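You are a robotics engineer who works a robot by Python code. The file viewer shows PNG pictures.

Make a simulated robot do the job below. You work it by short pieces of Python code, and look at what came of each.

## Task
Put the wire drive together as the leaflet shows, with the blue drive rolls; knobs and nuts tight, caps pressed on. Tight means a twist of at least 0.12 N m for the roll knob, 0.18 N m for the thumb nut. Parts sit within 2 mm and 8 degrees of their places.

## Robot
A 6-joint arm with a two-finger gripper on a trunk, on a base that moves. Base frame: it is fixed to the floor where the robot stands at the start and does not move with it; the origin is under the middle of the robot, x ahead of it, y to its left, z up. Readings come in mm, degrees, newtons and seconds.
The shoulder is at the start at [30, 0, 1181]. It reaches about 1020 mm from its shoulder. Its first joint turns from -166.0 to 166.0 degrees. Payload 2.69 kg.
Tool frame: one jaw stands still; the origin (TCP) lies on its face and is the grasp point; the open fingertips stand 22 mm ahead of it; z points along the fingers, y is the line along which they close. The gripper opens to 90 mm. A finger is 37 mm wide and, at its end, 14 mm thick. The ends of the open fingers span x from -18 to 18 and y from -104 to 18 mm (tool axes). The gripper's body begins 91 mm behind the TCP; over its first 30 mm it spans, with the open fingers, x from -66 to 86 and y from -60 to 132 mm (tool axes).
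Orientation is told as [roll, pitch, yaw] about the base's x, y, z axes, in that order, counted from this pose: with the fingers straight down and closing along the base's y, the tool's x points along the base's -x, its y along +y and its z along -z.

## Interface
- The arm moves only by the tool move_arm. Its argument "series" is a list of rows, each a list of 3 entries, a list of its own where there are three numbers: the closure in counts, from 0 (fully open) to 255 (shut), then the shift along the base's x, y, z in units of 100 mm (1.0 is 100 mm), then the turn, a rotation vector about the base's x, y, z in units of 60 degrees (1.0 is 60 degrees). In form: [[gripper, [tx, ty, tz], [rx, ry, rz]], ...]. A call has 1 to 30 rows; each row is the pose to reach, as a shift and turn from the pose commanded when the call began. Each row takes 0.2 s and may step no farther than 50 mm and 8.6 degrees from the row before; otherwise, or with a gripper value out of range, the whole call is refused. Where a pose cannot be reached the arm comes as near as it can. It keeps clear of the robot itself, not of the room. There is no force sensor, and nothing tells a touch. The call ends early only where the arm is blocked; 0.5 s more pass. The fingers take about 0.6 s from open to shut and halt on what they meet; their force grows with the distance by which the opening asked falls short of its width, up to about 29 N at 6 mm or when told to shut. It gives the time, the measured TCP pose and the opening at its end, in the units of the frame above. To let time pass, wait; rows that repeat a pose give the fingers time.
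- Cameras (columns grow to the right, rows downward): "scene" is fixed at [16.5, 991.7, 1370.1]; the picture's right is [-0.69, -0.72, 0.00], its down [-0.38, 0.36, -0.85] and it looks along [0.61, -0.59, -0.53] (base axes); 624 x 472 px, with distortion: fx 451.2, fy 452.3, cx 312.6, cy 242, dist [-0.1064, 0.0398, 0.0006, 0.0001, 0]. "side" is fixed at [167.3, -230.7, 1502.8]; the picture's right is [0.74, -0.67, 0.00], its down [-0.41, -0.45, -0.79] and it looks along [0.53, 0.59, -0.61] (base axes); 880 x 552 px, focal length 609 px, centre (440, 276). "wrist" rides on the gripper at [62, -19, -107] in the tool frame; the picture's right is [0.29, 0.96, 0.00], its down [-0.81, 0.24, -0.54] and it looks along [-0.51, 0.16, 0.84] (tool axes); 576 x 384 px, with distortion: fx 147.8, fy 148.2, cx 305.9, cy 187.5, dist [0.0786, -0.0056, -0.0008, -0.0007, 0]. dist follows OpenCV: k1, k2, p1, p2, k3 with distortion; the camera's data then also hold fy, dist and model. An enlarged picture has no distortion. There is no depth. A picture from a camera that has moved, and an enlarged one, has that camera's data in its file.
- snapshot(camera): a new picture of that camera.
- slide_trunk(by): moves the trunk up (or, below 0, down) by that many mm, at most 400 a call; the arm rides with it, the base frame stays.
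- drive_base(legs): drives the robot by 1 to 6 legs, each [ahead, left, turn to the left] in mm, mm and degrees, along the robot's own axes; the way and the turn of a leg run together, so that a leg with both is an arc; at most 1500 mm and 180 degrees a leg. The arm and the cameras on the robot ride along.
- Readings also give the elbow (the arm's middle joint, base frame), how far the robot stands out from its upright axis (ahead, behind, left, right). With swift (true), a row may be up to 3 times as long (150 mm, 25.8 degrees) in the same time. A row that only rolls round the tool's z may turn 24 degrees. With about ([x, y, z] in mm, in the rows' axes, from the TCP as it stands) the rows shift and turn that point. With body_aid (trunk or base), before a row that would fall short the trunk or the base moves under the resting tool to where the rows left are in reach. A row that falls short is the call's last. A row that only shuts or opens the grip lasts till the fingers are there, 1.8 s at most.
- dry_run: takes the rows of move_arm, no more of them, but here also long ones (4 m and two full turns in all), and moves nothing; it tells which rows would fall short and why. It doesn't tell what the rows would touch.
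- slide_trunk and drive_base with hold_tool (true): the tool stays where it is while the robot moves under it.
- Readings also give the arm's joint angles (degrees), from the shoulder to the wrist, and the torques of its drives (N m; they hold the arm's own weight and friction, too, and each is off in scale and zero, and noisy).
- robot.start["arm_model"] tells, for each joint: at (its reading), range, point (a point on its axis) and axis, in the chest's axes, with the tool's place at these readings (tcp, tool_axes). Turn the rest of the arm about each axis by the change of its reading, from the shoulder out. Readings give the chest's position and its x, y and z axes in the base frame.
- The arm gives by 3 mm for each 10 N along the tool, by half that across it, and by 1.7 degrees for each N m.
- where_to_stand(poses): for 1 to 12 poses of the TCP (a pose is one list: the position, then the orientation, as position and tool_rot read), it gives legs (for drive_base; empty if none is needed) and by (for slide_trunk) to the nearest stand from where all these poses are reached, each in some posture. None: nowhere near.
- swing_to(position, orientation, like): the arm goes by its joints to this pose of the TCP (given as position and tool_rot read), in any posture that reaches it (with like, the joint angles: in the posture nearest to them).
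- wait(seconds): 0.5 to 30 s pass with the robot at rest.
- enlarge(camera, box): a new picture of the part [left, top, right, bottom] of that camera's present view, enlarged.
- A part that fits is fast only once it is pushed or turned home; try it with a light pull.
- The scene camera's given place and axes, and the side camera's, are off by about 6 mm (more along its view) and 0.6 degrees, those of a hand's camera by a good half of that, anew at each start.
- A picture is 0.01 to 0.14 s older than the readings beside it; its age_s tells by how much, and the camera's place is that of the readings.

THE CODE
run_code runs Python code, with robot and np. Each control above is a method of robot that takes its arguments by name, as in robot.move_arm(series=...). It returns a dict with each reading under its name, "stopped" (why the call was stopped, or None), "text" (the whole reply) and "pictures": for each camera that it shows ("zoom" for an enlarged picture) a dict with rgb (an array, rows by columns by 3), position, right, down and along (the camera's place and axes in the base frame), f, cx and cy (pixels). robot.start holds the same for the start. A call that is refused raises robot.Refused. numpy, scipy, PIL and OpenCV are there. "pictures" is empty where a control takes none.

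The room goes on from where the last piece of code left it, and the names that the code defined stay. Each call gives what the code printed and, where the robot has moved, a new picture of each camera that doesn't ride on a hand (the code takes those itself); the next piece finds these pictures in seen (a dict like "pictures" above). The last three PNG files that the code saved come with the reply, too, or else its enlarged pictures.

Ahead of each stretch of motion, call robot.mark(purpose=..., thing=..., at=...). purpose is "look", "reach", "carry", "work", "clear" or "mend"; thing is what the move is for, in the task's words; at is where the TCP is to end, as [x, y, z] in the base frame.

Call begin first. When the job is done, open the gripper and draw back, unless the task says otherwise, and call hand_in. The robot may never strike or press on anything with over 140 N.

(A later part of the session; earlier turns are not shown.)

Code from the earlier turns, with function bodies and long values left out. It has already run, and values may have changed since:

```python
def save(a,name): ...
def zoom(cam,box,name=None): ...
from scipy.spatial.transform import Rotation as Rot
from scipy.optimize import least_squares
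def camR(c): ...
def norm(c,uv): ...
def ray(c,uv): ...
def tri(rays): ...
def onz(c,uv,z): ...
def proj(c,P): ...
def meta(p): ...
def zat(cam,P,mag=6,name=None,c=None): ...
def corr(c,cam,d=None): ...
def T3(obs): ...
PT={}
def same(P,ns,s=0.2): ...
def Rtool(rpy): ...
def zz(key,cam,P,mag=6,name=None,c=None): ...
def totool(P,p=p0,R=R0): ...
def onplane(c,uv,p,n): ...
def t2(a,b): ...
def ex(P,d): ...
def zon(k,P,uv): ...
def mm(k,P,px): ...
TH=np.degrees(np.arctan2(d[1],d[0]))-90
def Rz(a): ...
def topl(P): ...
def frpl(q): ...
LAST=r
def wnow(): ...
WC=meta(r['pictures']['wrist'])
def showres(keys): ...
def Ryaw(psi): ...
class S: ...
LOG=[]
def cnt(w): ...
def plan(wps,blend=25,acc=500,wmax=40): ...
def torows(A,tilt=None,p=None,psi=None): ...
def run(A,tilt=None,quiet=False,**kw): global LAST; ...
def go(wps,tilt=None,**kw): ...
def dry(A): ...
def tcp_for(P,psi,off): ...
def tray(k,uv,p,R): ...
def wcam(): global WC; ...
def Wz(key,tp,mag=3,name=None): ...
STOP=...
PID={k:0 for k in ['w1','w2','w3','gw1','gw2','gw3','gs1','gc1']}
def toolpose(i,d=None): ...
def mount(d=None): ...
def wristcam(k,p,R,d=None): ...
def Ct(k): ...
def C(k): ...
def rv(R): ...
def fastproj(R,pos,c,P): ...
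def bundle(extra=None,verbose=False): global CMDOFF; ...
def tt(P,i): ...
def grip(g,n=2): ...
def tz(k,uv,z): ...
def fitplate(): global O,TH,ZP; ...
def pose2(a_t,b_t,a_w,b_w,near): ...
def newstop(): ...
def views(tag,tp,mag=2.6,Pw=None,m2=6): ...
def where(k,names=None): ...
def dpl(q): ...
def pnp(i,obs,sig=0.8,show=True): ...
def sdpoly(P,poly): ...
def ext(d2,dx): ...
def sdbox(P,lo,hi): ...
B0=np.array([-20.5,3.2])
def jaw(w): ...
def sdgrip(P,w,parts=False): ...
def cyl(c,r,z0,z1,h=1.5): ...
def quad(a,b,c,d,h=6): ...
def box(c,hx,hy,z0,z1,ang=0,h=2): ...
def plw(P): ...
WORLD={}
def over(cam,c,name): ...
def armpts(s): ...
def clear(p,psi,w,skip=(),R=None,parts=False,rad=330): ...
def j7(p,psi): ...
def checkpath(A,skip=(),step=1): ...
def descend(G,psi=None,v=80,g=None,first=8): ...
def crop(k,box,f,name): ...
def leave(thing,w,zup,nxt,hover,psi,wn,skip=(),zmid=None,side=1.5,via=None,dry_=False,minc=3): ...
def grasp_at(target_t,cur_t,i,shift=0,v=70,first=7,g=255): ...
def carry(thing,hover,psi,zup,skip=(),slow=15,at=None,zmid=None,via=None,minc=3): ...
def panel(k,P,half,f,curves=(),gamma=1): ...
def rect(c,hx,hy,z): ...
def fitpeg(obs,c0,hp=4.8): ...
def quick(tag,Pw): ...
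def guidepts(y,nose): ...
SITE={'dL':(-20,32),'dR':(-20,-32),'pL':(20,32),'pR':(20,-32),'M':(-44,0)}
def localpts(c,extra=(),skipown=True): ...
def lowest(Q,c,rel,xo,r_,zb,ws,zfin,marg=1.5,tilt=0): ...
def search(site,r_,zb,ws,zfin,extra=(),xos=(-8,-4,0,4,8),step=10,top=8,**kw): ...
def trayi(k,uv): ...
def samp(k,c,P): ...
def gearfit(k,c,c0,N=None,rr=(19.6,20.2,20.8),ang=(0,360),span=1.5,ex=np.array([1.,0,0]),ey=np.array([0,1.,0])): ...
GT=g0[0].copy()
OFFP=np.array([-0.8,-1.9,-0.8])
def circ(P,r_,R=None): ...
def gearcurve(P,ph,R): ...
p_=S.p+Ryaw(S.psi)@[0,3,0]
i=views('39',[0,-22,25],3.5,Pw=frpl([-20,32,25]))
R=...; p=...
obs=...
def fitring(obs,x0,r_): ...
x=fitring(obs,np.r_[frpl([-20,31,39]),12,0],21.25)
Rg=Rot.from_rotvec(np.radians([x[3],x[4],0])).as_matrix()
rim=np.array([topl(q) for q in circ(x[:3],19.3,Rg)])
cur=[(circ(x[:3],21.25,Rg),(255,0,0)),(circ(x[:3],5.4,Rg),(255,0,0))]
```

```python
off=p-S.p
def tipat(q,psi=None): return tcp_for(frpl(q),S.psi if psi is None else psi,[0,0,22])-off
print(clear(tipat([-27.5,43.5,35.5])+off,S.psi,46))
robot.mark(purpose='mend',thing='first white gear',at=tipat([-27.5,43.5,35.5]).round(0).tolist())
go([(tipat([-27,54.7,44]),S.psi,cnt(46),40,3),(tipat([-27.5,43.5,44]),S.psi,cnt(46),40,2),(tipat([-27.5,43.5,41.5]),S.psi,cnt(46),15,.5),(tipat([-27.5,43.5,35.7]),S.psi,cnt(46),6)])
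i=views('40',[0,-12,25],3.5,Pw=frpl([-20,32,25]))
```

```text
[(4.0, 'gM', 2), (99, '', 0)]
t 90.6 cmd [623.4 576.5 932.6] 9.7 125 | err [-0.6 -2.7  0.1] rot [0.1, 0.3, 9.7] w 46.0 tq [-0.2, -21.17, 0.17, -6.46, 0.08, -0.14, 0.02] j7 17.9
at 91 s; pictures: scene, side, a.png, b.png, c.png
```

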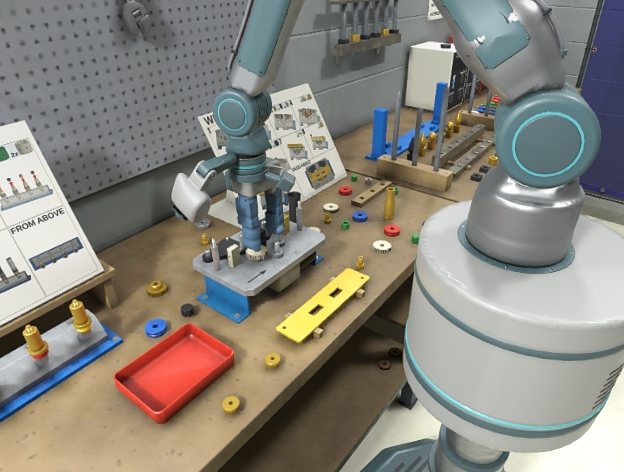

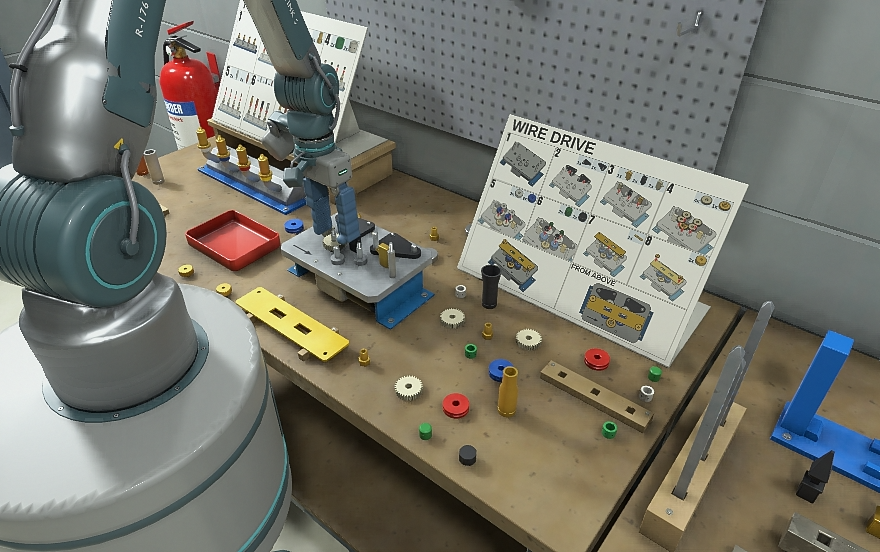

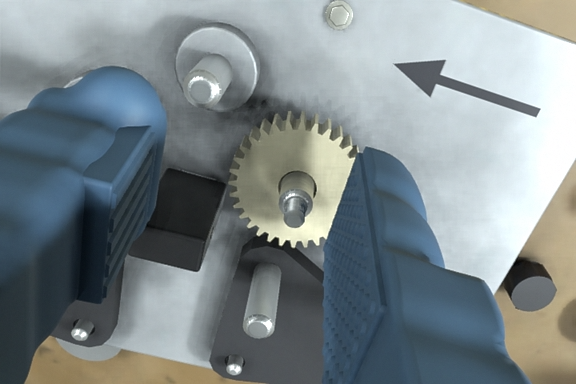

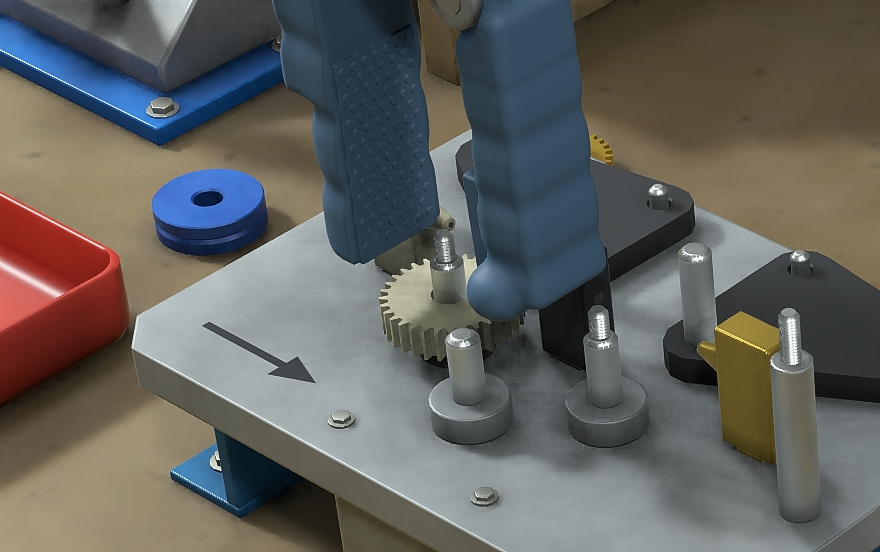

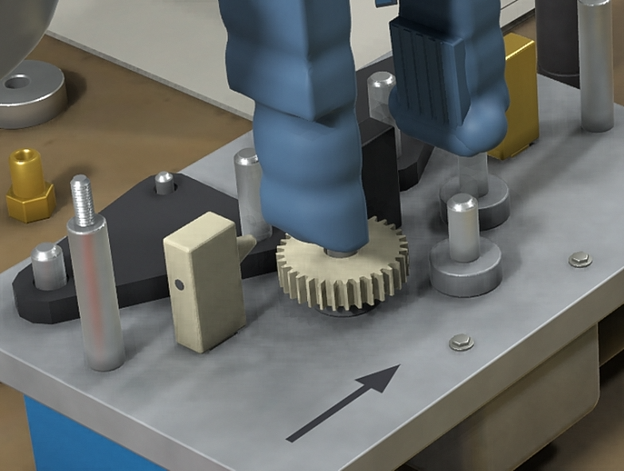

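```python
WORLD['on_dL']=plw(cyl(SITE['dL'],20.5,8.7,18.7))
S.al=0.
def Rx(a): return Rot.from_euler('x',a,degrees=True).as_matrix()
def Rt_(psi=None,al=None): return Ryaw(S.psi if psi is None else psi)@Rx(S.al if al is None else al)
def with_al(A,al,f0=0.15,f1=0.8):
    A=np.array(A,float)[:,:5]; t=np.clip((np.arange(1,len(A)+1)/len(A)-f0)/(f1-f0),0,1); t=t*t*(3-2*t)
    return np.c_[A,S.al+(al-S.al)*t]
def torows(A,tilt=None,p=None,psi=None):
    rows=[];R0_=Rt_();prev=np.zeros(3)
    for a in A:
        r_=Rot.from_matrix(Rt_(a[3],a[5] if len(a)>5 else S.al)@R0_.T).as_rotvec(); n=np.linalg.norm(r_)
        if n>1e-6:
            alt=r_*(1-2*np.pi/n)
            if np.linalg.norm(alt-prev)<np.linalg.norm(r_-prev): r_=alt
        prev=r_
        rows.append([int(round(a[4])),[float(x) for x in (a[:3]-S.p)/100],[float(x) for x in np.degrees(r_)/60]])
    return rows
def run(A,tilt=None,quiet=False,**kw):
    global LAST
    A=np.array(A,float)
    while len(A):
        B,A=A[:30],A[30:]
        r=robot.move_arm(series=torows(B),**kw)
        S.p=B[-1,:3].copy();S.psi=B[-1,3];S.g=int(round(B[-1,4]));LAST=r
        if B.shape[1]>5: S.al=B[-1,5]
        LOG.append((S.p.copy(),S.psi,S.g,r['position'],r['tool_rot'],r['width'],r['joint torques'],r['joint angles']))
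        if r['stopped']: print('STOPPED',r['stopped'],r['text']);break
    if not quiet: print('t',r['time_s'],'cmd',S.p.round(1),round(S.psi,1),S.al,S.g,'| err',(np.array(r['position'])-S.p).round(1),'rot',r['tool_rot'],'w',r['width'],'tq',r['joint torques'],'j7',r['joint angles'][6])
    return r
def checkpath(A,skip=(),wmin=0):
    worst=[(99,),(99,)]; prev=np.r_[S.p,S.psi,S.g,S.al]
    for a in A:
        a=np.r_[a,S.al] if len(a)==5 else a
        for t in (.5,1):
            q=prev+(a-prev)*t; c=clear(q[:3],q[3],max(wmin,90*(1-q[4]/255)),skip,R=Rt_(q[3],q[5]))
            for j in range(2):
                if c[j][0]<worst[j][0]: worst[j]=c[j]+(q[:4].round(0).tolist(),)
        prev=a
    print('path',len(A),'rows',worst); return min(worst[0][0],worst[1][0])
def newstop():
    wcam(); i=max(STOP)+1; STOP[i]=dict(p=np.array(LAST['position']),R=Rtool(LAST['tool_rot']),cam=dict(WC),cmd=(S.p.copy(),S.psi)); return i
def leave(thing,w,zup,nxt,hover,psi,wn,skip=(),zmid=None,side=1.5,via=None,dry_=False,minc=3,al=None):
    g=cnt(w) if w is not None else S.g; up=S.p+Ryaw(S.psi)@[0,side,0]; g0=S.g; S.g=g
    zmid=zup if zmid is None else zmid
    wp=[(up+[0,0,5],S.psi,g,50,2.5),([up[0],up[1],zup],S.psi,g,200,30)]+(via or [])+[([hover[0],hover[1],zmid],psi,cnt(wn),240,40),(hover,psi,cnt(wn),150)]
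    A=with_al(plan(wp),S.al if al is None else al,.3,.8); ok=checkpath(A,skip); S.g=g0
    if dry_: return A
    assert ok>minc
    robot.mark(purpose='clear',thing=thing,at=[round(up[0]),round(up[1]),round(zup)])
    if g!=g0: run([np.r_[S.p,S.psi,g]],quiet=True)
    robot.mark(purpose='reach',thing=nxt,at=np.round(hover).tolist())
    return run(A)
# level-frame geometry at -5 deg
for w in (37,38,39): b=np.r_[0,jaw(w)(B0)];print(w,(Rx(-5)@b).round(1),(Rx(-5)@[0,0,22]).round(1))
def lowestL(Q,c,rel,L,ws,zfin,marg=1.0,al=-5):
    """L: the part's bottom centre in the level tool frame"""
    return lowest(Q,c,rel,*(lambda t:(t[0],-t[1],t[2]))(Rx(al).T@np.array(L,float)),ws,zfin,marg,al)
for s_,sg in [('dR',-1),('pL',1),('pR',1)]:
    c=np.array(SITE[s_],float);Q=localpts(c);print(s_)
    for xo in (7,8,9): print(xo,[round(lowestL(Q,c,rel,[sg*xo,-18,26.3],(37,42),8.6),1) for rel in (-6,-4,-2,0,2,4,6)])
print([(psi,)+tuple(x[0] for x in clear(tcp_for(PT['g3'],psi,[-8,-20,16.3]),psi,50,['g3'],R=Rt_(psi,-5))) for psi in range(-50,131,10)])
print([(psi,)+tuple(x[0] for x in clear(tcp_for(PT['g4'],psi,[-8,-20,16.3]),psi,50,['g4'],R=Rt_(psi,-5))) for psi in range(-20,61,10)])
print([(psi,)+tuple(x[0] for x in clear(tcp_for(PT['g1'],psi,[-8,-20,16.3]),psi,50,['g1'],R=Rt_(psi,-5))) for psi in range(-30,41,10)])
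```

```text
37 [  0.  -47.   11.3] [ 0.   1.9 21.9]
38 [  0.  -48.   11.3] [ 0.   1.9 21.9]
39 [  0.  -49.   11.4] [ 0.   1.9 21.9]
dR
7 [36.5, 35.9, 30.2, 32.5, 33.6, 34.8, 35.9]
8 [35.9, 27.4, 26.8, 30.8, 32.5, 34.2, 34.8]
9 [27.4, 27.4, 26.8, 27.9, 31.4, 33.1, 34.2]
pL
7 [35.9, 34.8, 33.6, 32.5, 30.8, 33.1, 33.1]
8 [34.8, 34.2, 32.5, 30.8, 27.9, 8.6, 32.5]
9 [34.2, 33.1, 31.4, 27.9, 8.6, 8.6, 26.2]
pR
7 [35.9, 34.8, 33.6, 32.5, 30.2, 35.9, 36.5]
8 [34.8, 34.2, 32.5, 30.8, 26.8, 8.6, 35.9]
9 [34.2, 33.1, 31.4, 27.9, 8.6, 8.6, 25.7]
[(-50, 21.5, -1.6), (-40, 19.1, 9.3), (-30, 17.3, 23.2), (-20, 17.8, 10.1), (-10, 10.1, 9.6), (0, 3.0, 7.2), (10, 2.7, -3.1), (20, 2.1, -7.8), (30, -0.5, -14.8), (40, -0.2, -13.8), (50, 8.1, -9.7), (60, 10.3, -2.5), (70, 4.8, 8.5), (80, 4.7, 26.0), (90, 4.1, 30.7), (100, 1.1, 33.8), (110, 1.0, 33.2), (120, 4.2, 33.2), (130, 4.2, 33.2)]
[(-20, 5.8, 18.6), (-10, 5.8, 32.4), (0, 4.5, 32.4), (10, 3.8, 32.4), (20, 9.7, 32.4), (30, 14.8, 32.4), (40, 18.4, 39.1), (50, 17.3, 51.5), (60, 17.8, 61.4)]
[(-30, 20.4, 21.8), (-20, 20.6, 17.6), (-10, 14.5, 12.5), (0, 7.1, 33.1), (10, 4.7, 32.4), (20, 4.8, 36.1), (30, 4.5, 47.3), (40, 3.3, 27.1)]
at 91 s; pictures: none, as the robot has not moved
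```

```python
Hg=tcp_for(PT['g3']+[0,0,8],-28,[-8.5,-21,22])-[-1,-2,-1]
leave('first white gear',None,990,'second white gear',Hg,-28,50,['on_dL'],zmid=985,side=0,minc=1.5,al=-5)
i=views('41',[0,-20,35],3.2)
```

```text
path 13 rows [(6.4, 'gM', 2, [623.0, 576.0, 937.0, 10.0]), (26.1, 'pins', 3, [716.0, 367.0, 841.0, -28.0])]
t 94.3 cmd [715.7 366.9 841. ] -28.0 -5.0 113 | err [-1.5 -0.7 -1.8] rot [5.2, -0.1, -28.1] w 50.1 tq [-0.54, -25.22, 0.17, -4.63, 0.14, -0.13, 0.02] j7 8.3
at 94 s; pictures: scene, side, a.png, b.png, c.png
```

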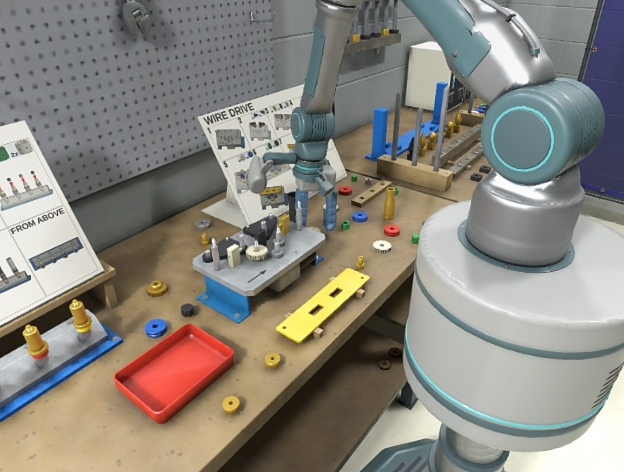

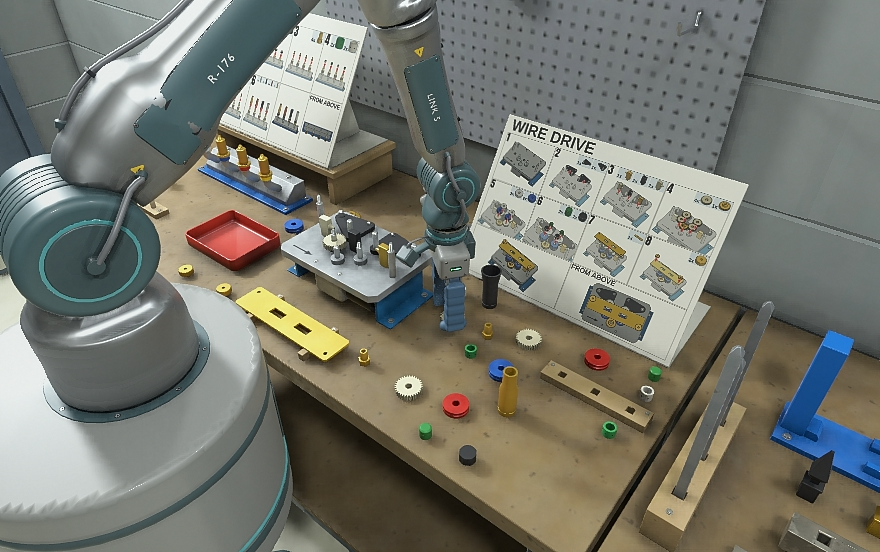

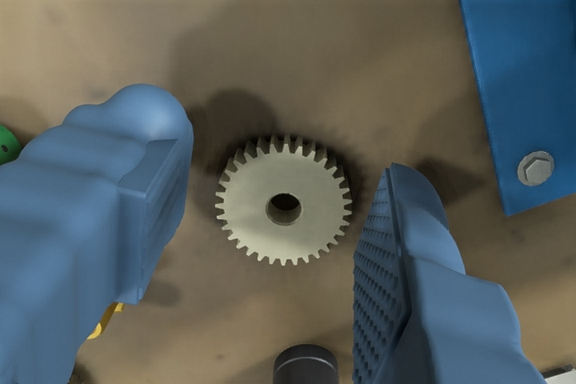

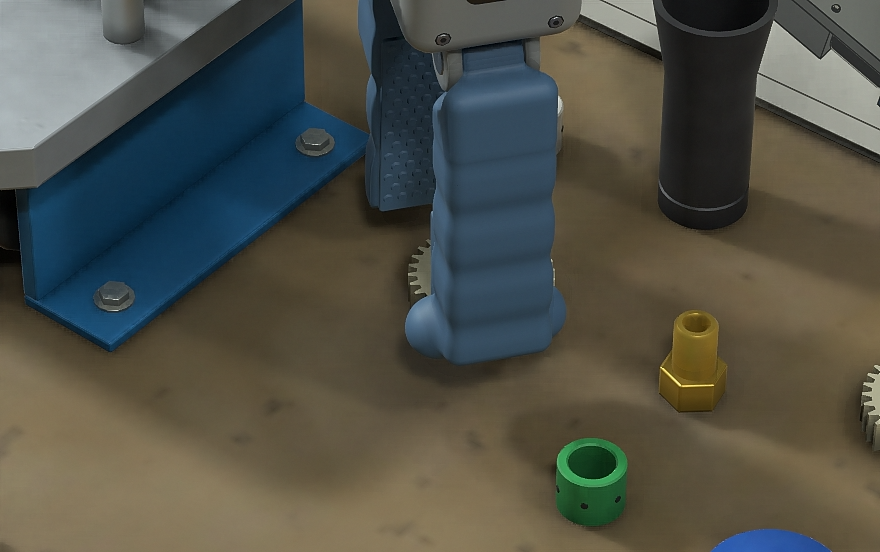

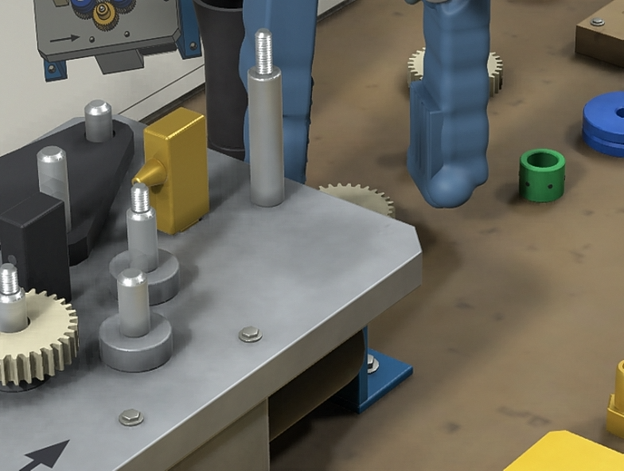

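```python
def CL(k,al=None): return wristcam(k,np.zeros(3),Rx(S.al if al is None else al))
def lz(k,uv,z,al=None):
    o,d=ray(CL(k,al),uv); return o+d*(z-o[2])/d[2]
def ll(P,i): return Rx(S.al)@tt(P,i)
p,R=pnp(i,[('w41','g3',(284,209)),('s41','A',(381,210))])
q=ll(PT['g3'],i);print(q); g=gearfit('w41',CL('w41'),lz('w41',(284,209),q[2]),32);print(g)
G=S.p+Ryaw(S.psi)@(g[0]-[-9,-20,15.4])
run(descend(G,v=50,first=6))
i=views('42',[0,-20,15],4)
```

```text
pose-cmd [-0.89 -0.85 -1.38] [ 4.45 -2.48 -0.06] res [-0.  -0.7 -0.9  0.4]
[ -8.91785307 -22.10314172  29.60269186]
(array([ -9.03247876, -22.02840108,  29.60269186]), np.float64(0.11229762841465712), np.float64(23.23583568998851))
t 95.1 cmd [714.7 365.1 826.8] -28.0 -5.0 113 | err [-0.4 -2.9 -1.3] rot [5.2, -0.1, -28.1] w 50.1 tq [-0.78, -25.09, 0.16, -4.62, 0.0, -0.11, 0.04] j7 6.5
at 95 s; pictures: scene, side, a.png, b.png, c.png
```

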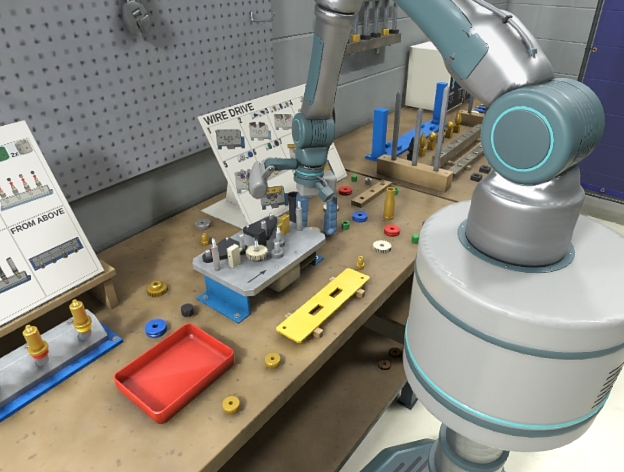

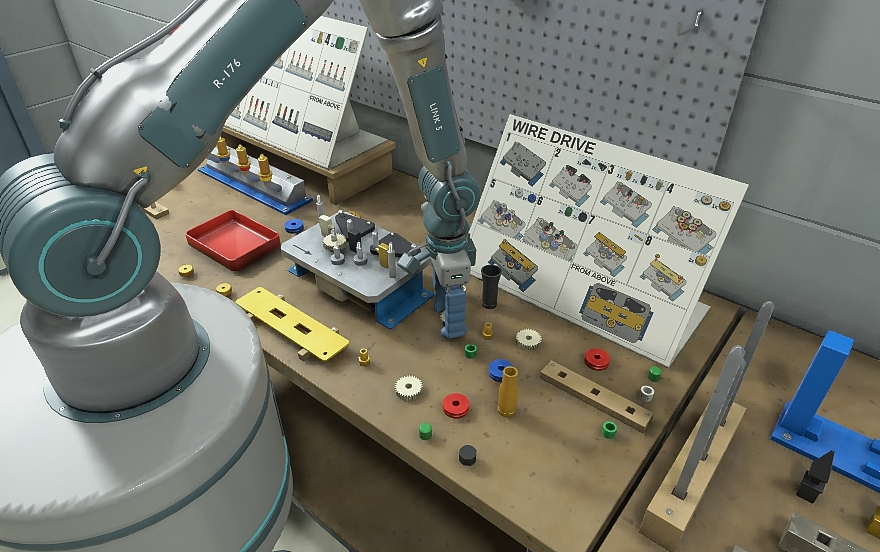

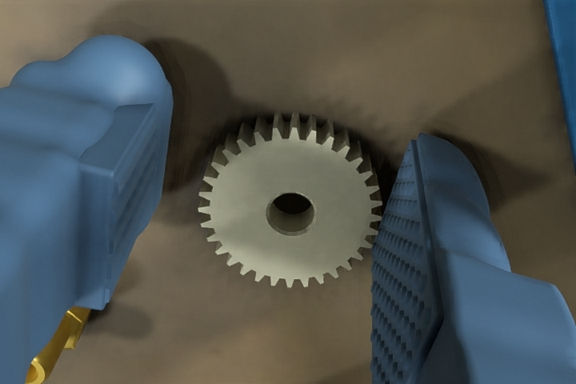

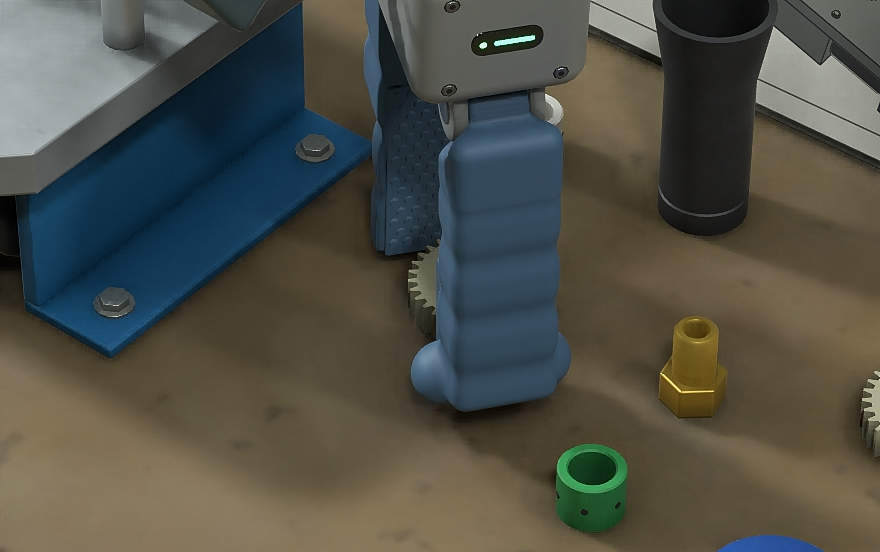

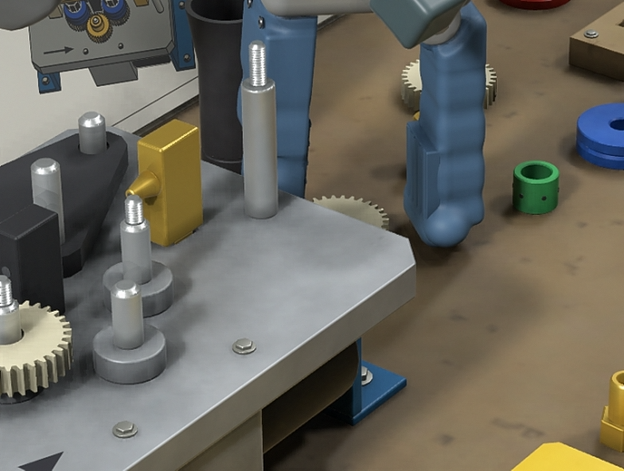

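```python
def gearpose(k,uv,z0,al=None,skip=(),verbose=True):
    c=CL(k,al); P,ph,amp=gearfit(k,c,lz(k,uv,z0,al),32)
    pts=[]
    for j in range(32):
        a=np.radians(ph+11.25*j); 
        if abs(np.degrees(a)%360-90)<28 or abs(np.degrees(a)%360-270)<28: continue
        u=np.array([np.cos(a),np.sin(a),0]); rs=np.arange(20,22.6,.04)
        I=samp(k,c,P+rs[:,None]*u); d=-np.gradient(np.convolve(I,np.ones(5)/5,'same'))[4:-4]; m=d.argmax()
        w=np.clip(d[max(0,m-6):m+7]-d[m]*.5,0,None); pts.append(P+u*(rs[4:-4][max(0,m-6):m+7]@w/w.sum()))
    pts=np.array(pts); s=least_squares(lambda x:np.linalg.norm(pts[:,:2]-x[:2],axis=1)-x[2],[P[0],P[1],21.2],loss='soft_l1',f_scale=.1)
    o=c['position']; Q=o+(np.r_[s.x[:2],z0]-o)*RTIP/s.x[2]
    if verbose: print('gear',P.round(2),'r',s.x[2].round(3),'rms',s.fun.std().round(2),'->',Q.round(2),'phase',round(ph,2))
    return Q,ph
RTIP=21.25
gearpose('w33',(297,210),12.5,0);gearpose('w32',(290,208),31.1,0);gearpose('w35',(318,209),12.5,0);gearpose('w41',(284,209),29.6);gearpose('w42',(291,213),16)
p,R=pnp(i,[('w42','g3',(291,213)),('s42','A',(387,254))]);print(ll(PT['g3'],i))
```

```text
gear [ -5.88 -22.72  12.5 ] r 21.168 rms 0.02 -> [ -6.17 -22.69  12.97] phase 3.06
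gear [ -8.39 -24.37  31.1 ] r 21.115 rms 0.06 -> [ -8.88 -24.35  32.  ] phase 3.07
gear [ -5.79 -19.45  12.5 ] r 21.307 rms 0.05 -> [ -5.68 -19.5   12.17] phase 3.91
gear [ -9.03 -22.03  29.6 ] r 21.162 rms 0.05 -> [ -9.37 -21.98  30.17] phase 0.11
gear [ -7.61 -20.48  16.  ] r 21.168 rms 0.04 -> [ -7.91 -20.38  16.48] phase 0.09
pose-cmd [ 0.59 -1.17 -0.63] [ 4.56 -2.45 -0.09] res [ 0.3 -0.2 -0.6  0.1]
[ -7.48037405 -20.49174134  16.11170265]
at 95 s; pictures: none, as the robot has not moved
```

```python
RTIP=21.17
G=S.p+Ryaw(S.psi)@[0.6,-1.6,0]
run([np.r_[G,S.psi,cnt(43)],np.r_[G,S.psi,cnt(37)],np.r_[G,S.psi,255]])
i=newstop();Wz('w43',[0,-20,15],4,'a.png');PID['w43']=i
GL,ph=gearpose('w43',proj(CL('w43'),[-8.2,-18,16])[0],16)
```

```text
t 96.1 cmd [713.5 364.  826.8] -28.0 -5.0 255 | err [ 0.7 -0.6 -1.2] rot [5.2, 0.0, -28.1] w 37.5 tq [-0.39, -24.63, 0.15, -4.63, 0.02, -0.01, 0.03] j7 6.3
gear [ -8.56 -18.29  16.  ] r 21.245 rms 0.07 -> [ -8.34 -18.33  15.56] phase -0.0
at 96 s; pictures: scene, side, a.png
```

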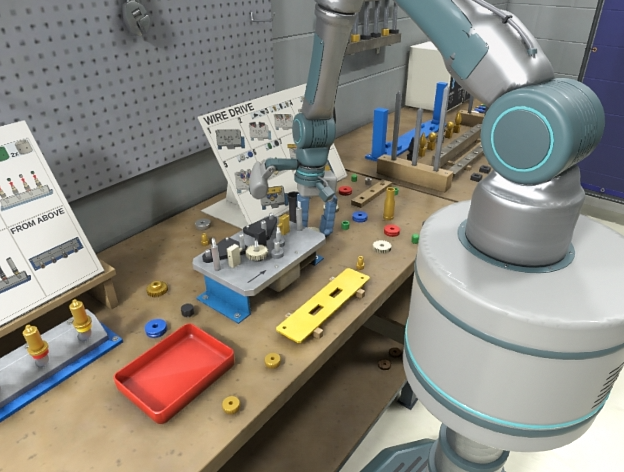

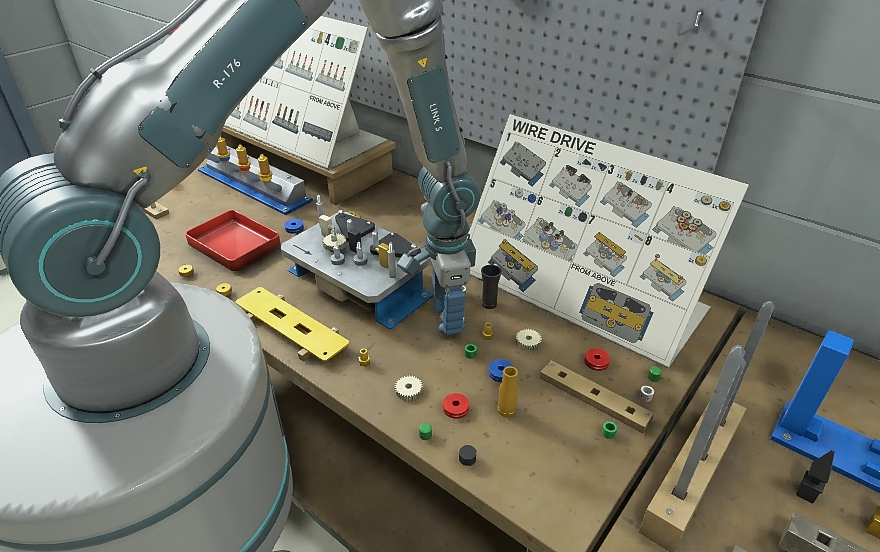

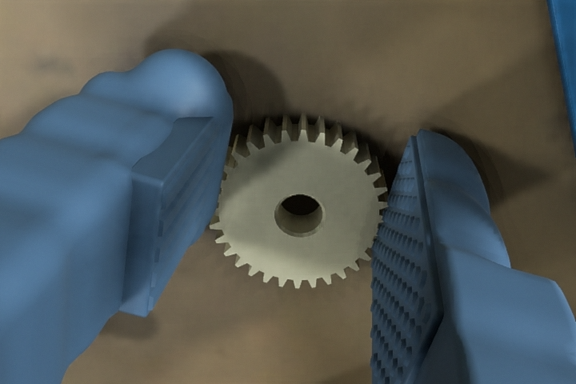

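```python
WORLD.pop('g3')
robot.mark(purpose='carry',thing='second white gear',at=tcp_for(frpl([-20,-32,37]),TH-3,GL).round(0).tolist())
go([(S.p+[0,0,25],S.psi,255,60)])
i=views('44',[0,-20,15],4)
GL2,ph=gearpose('w44',proj(CL('w44'),GL)[0],GL[2])
```

```text
t 97.2 cmd [713.5 364.  851.8] -28.0 -5.0 255 | err [-0.5 -2.1 -0.9] rot [5.2, 0.0, -28.1] w 37.5 tq [-0.35, -24.23, 0.16, -5.48, 0.11, 0.02, -0.04] j7 9.2
gear [ -8.32 -18.23  15.56] r 21.143 rms 0.18 -> [ -8.43 -18.31  15.72] phase 0.1
at 97 s; pictures: scene, side, a.png, b.png, c.png
```

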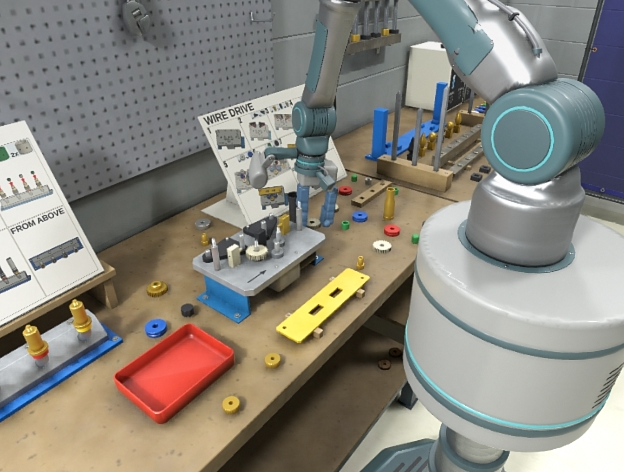

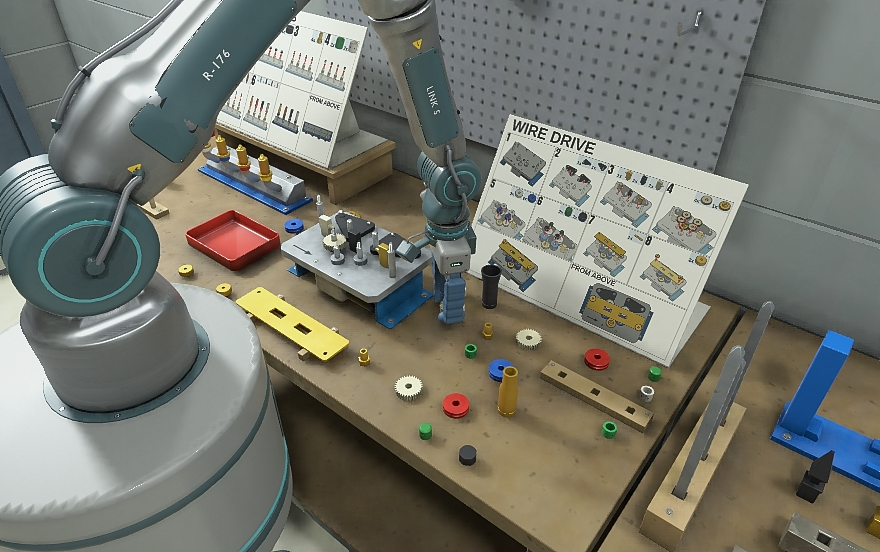

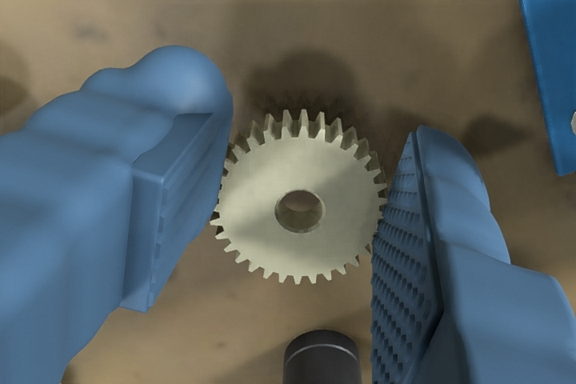

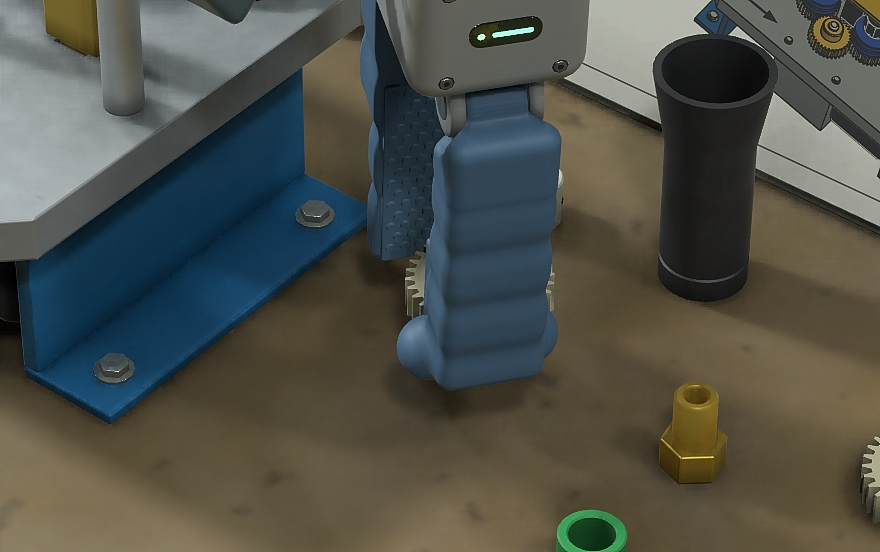

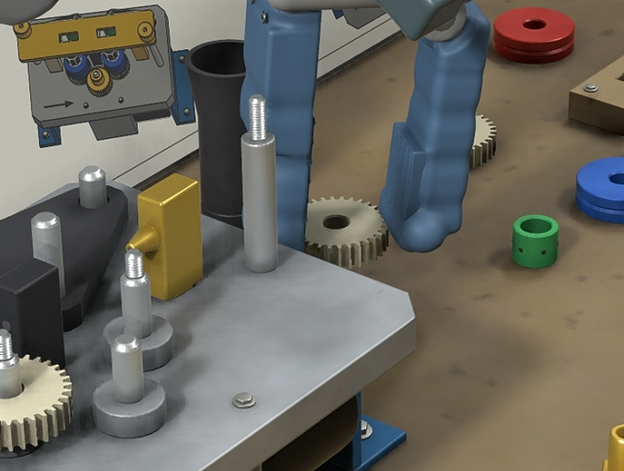

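```python
def gear5(k,P0,al=None,ex_=20):
    c=CL(k,al); P,ph,amp=gearfit(k,c,np.array(P0,float),32)
    UV=[];AN=[]
    for j in range(32):
        a=np.radians(ph+11.25*j)
        if abs(np.degrees(a)%360-90)<ex_ or abs(np.degrees(a)%360-270)<ex_: continue
        u=np.array([np.cos(a),np.sin(a),0]); rs=np.arange(19.9,22.7,.04)
        I=samp(k,c,P+rs[:,None]*u); d=-np.gradient(np.convolve(I,np.ones(5)/5,'same'))[4:-4]; m=d.argmax()
        w=np.clip(d[max(0,m-6):m+7]-d[m]*.5,0,None); UV.append(P+u*(rs[4:-4][max(0,m-6):m+7]@w/w.sum())-c['position'])
    D=np.array(UV);o=c['position']
    def f(x):
        n=Rot.from_rotvec(np.radians([x[3],x[4],0])).apply([0,0,1.]); Q=o+D*(((x[:3]-o)@n)/(D@n))[:,None]
        return np.r_[np.linalg.norm(Q-x[:3],axis=1)-RTIP,x[3:]*.01]
    s=least_squares(f,np.r_[P,0,0],loss='soft_l1',f_scale=.06); print(k,s.x.round(2),'rms',s.fun[:-2].std().round(3),'phase',round(ph,2)); return s.x,ph
gear5('w42',[-7.6,-20.5,16]);gear5('w43',GL);gear5('w44',GL);gear5('w35',GT,0);gear5('w33',[-5.9,-22.7,12.5],0)
```

```text
w42 [ -7.63 -20.43  15.97   0.06   0.04] rms 0.031 phase 0.09
w43 [ -8.4  -18.26  15.65   0.6   -0.06] rms 0.208 phase -0.0
w44 [ -8.51 -18.25  15.86   0.63  -0.2 ] rms 0.279 phase 0.1
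w35 [ -5.5  -19.46  11.85   0.52  -0.16] rms 0.1 phase 3.91
w33 [ -5.9  -22.68  12.48   0.05   0.05] rms 0.022 phase 3.06
at 97 s; pictures: none, as the robot has not moved
```

```python
GL=np.array([-8.42,-18.27,15.7])
def bring(P,psi,zup,minc=3,al=None,wmin=37):
    A=plan([([S.p[0],S.p[1],zup],S.psi,S.g,200,40),([P[0],P[1],zup],psi,S.g,240,20),(P+[0,0,10],psi,S.g,120,5),(P,psi,S.g,40)])
    A=with_al(A,S.al if al is None else al,.3,.8)
    assert checkpath(A,wmin=wmin)>minc
    return run(A)
P=tcp_for(frpl([-20,-32,54.5]),TH-3,GL)-[-.8,-1.2,-.8]
bring(P,TH-3,990)
i=views('45',[0,-22,30],2.8,Pw=frpl([-20,-32,40]))
```

```text
path 11 rows [(9.4, 'gM', 0, [632.0, 521.0, 946.0, 6.0]), (32.7, 'pins', 3, [713.0, 364.0, 857.0, -28.0])]
t 100.4 cmd [631.6 520.8 946. ] 6.2 -5.0 255 | err [-1.9 -2.2 -0. ] rot [5.0, 0.1, 6.1] w 37.5 tq [-0.44, -20.07, 0.14, -5.91, 0.02, -0.08, 0.04] j7 0.1
at 100 s; pictures: scene, side, a.png, b.png, c.png
```

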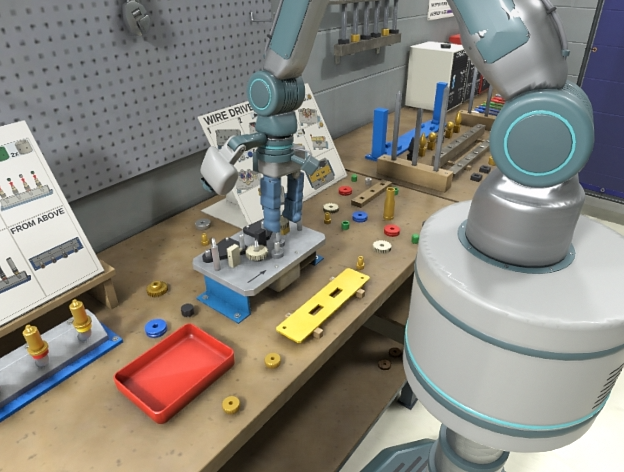

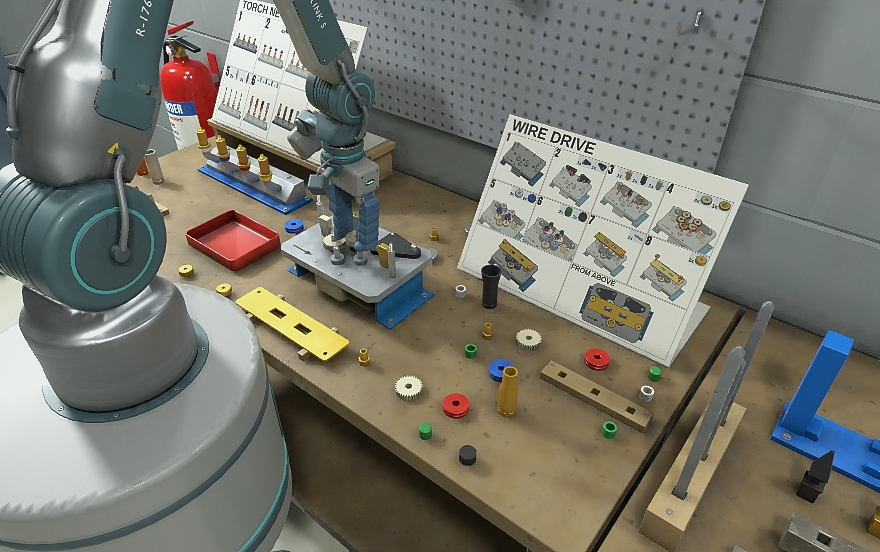

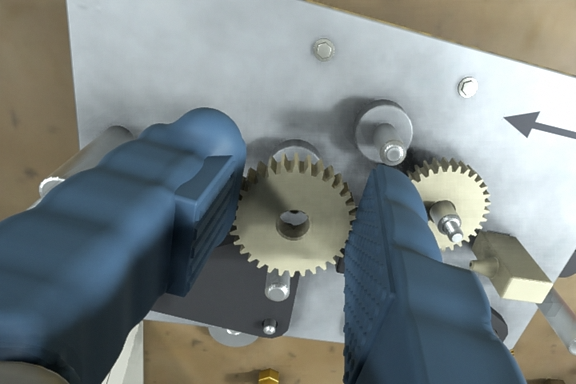

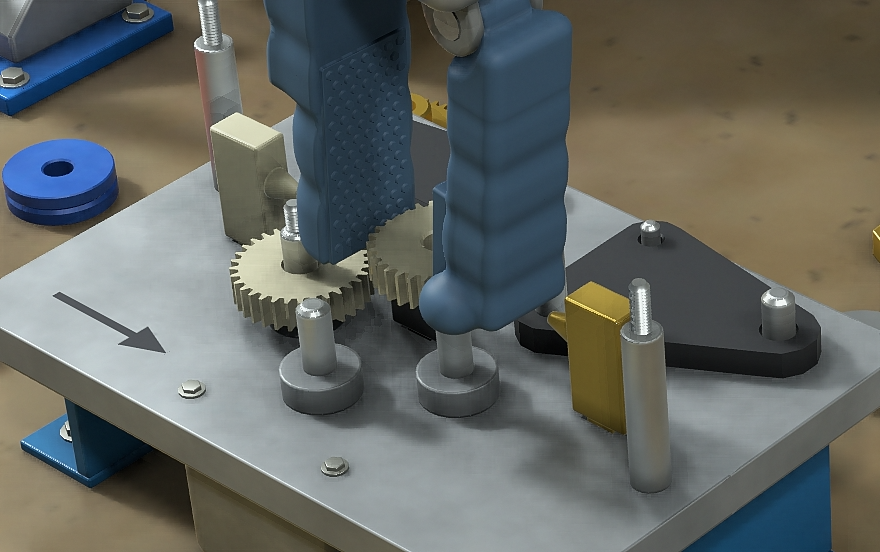

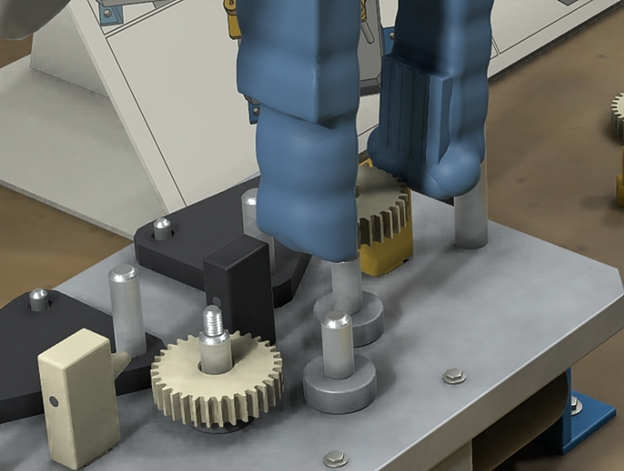

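```python
p,R=pnp(i,[('w45','shM',(394,154)),('w45','shL',(457.5,239)),('w45','scr1',(467,87)),('w45','scr2',(323,48)),('w45','arrow',(503,117)),('w45','pinR',(277,293)),('w45','smR',(269,329)),('s45','A',(335,263))])
def partw(p,R,L): return p+R@Rx(S.al).T@np.array(L,float)
x=topl(partw(p,R,GL));print(x.round(2))
x5,ph=gear5('w45',GL)
def prechk(p,R,dq,ws):
    print([(w,clear(p+dpl(dq),S.psi,w,R=R)[0]) for w in ws])
prechk(p,R,[-20.1-x[0],-32-x[1],37.2-x[2]],(37.5,42))
```

```text
pose-cmd [-1.66 -1.56 -0.64] [4.98 0.68 0.01] res [-0.9 -0.7 -0.4 -2.5  1.9 -0.3  1.4  0.8  0.5 -0.4  0.   0.4  0.4  1.2
 -1.9 -0.1]
[-20.94 -32.2   54.63]
w45 [ -8.35 -18.35  15.8    0.17  -0.78] rms 0.287 phase -0.28
[(37.5, (0.8, 'pins', 0)), (42, (0.8, 'pins', 0))]
at 100 s; pictures: none, as the robot has not moved
```

```python
p_=S.p+dpl([0.65,0.2,0])
go([(p_+[0,0,-2.5],S.psi,255,12,1),(p_+[0,0,-12],S.psi,255,22,1),(p_+[0,0,-17.6],S.psi,255,10)])
i=views('46',[0,-22,25],3.2,Pw=frpl([-20,-32,35]))
```

```text
t 102.1 cmd [632.2 521.1 928.4] 6.2 -5.0 255 | err [-1.1 -1.9 -0.9] rot [5.0, 0.2, 6.1] w 37.5 tq [0.07, -20.52, 0.05, -6.0, 0.19, 0.02, -0.03] j7 -1.1
at 102 s; pictures: scene, side, a.png, b.png, c.png
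```

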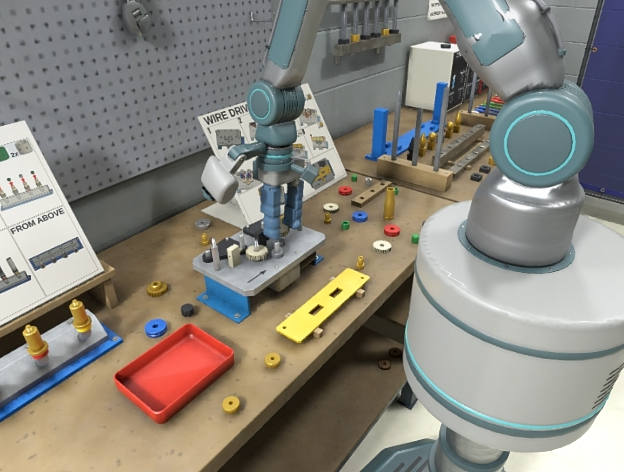

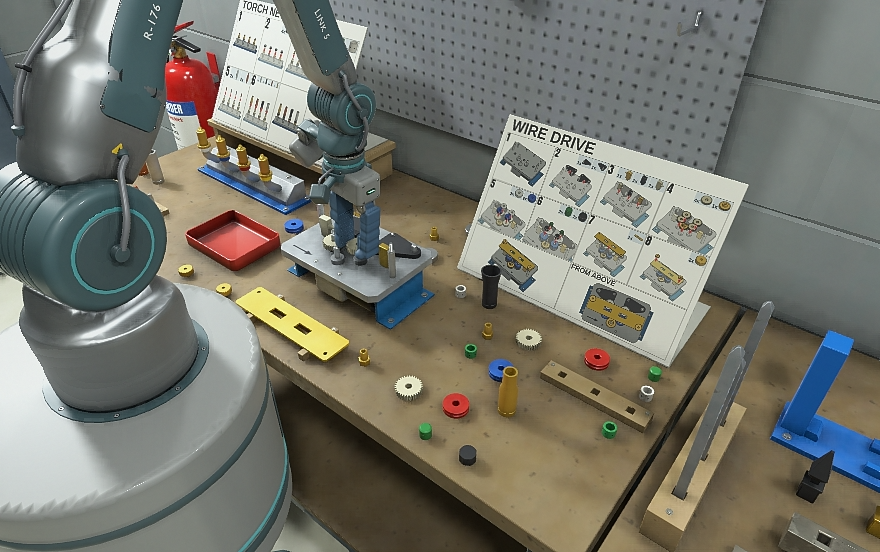

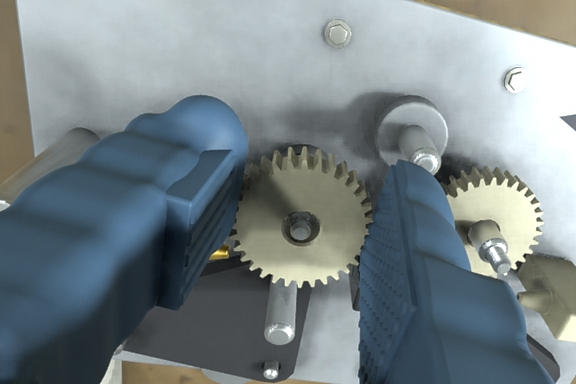

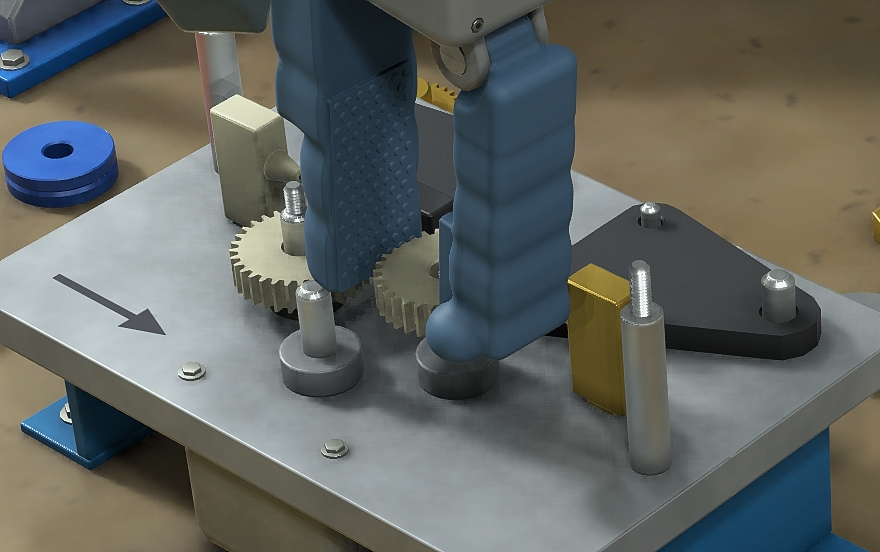

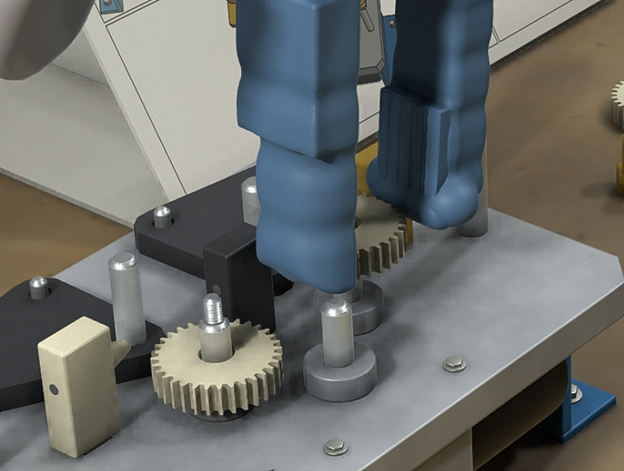

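```python
p,R=pnp(i,[('w46','shR',(300.5,234)),('w46','shM',(426,162)),('w46','shL',(502,269)),('w46','scr1',(516,80)),('w46','scr2',(338,33)),('w46','pinR',(279,336)),('w46','smR',(270.5,374)),('s46','A',(336,291))])
x=topl(partw(p,R,GL));print(x.round(2)); gear5('w46',GL)
assert np.hypot(x[0]+20.1,x[1]+32)<0.8
robot.mark(purpose='clear',thing='second white gear',at=S.p.round(0).tolist())
grip(cnt(43),1)
i=views('47',[0,-22,25],3.2,Pw=frpl([-20,-32,25]))
```

```text
pose-cmd [-1.69 -1.07  0.47] [ 4.92  0.68 -0.03] res [-0.4 -1.9 -2.5  2.9  0.7 -2.   0.7  0.3 -0.5  0.8 -0.1  0.2  0.1  0.5
  3.1 -0.1]
[-20.26 -31.54  38.16]
w46 [ -6.86 -19.27  13.68  -2.54  -0.02] rms 0.277 phase -0.34
t 102.8 cmd [632.2 521.1 928.4] 6.2 -5.0 133 | err [-0.7 -1.8 -1.3] rot [5.1, 0.1, 6.1] w 43.5 tq [-0.42, -20.59, 0.1, -5.42, 0.07, -0.08, -0.02] j7 -1.4
at 103 s; pictures: scene, side, a.png, b.png, c.png
```

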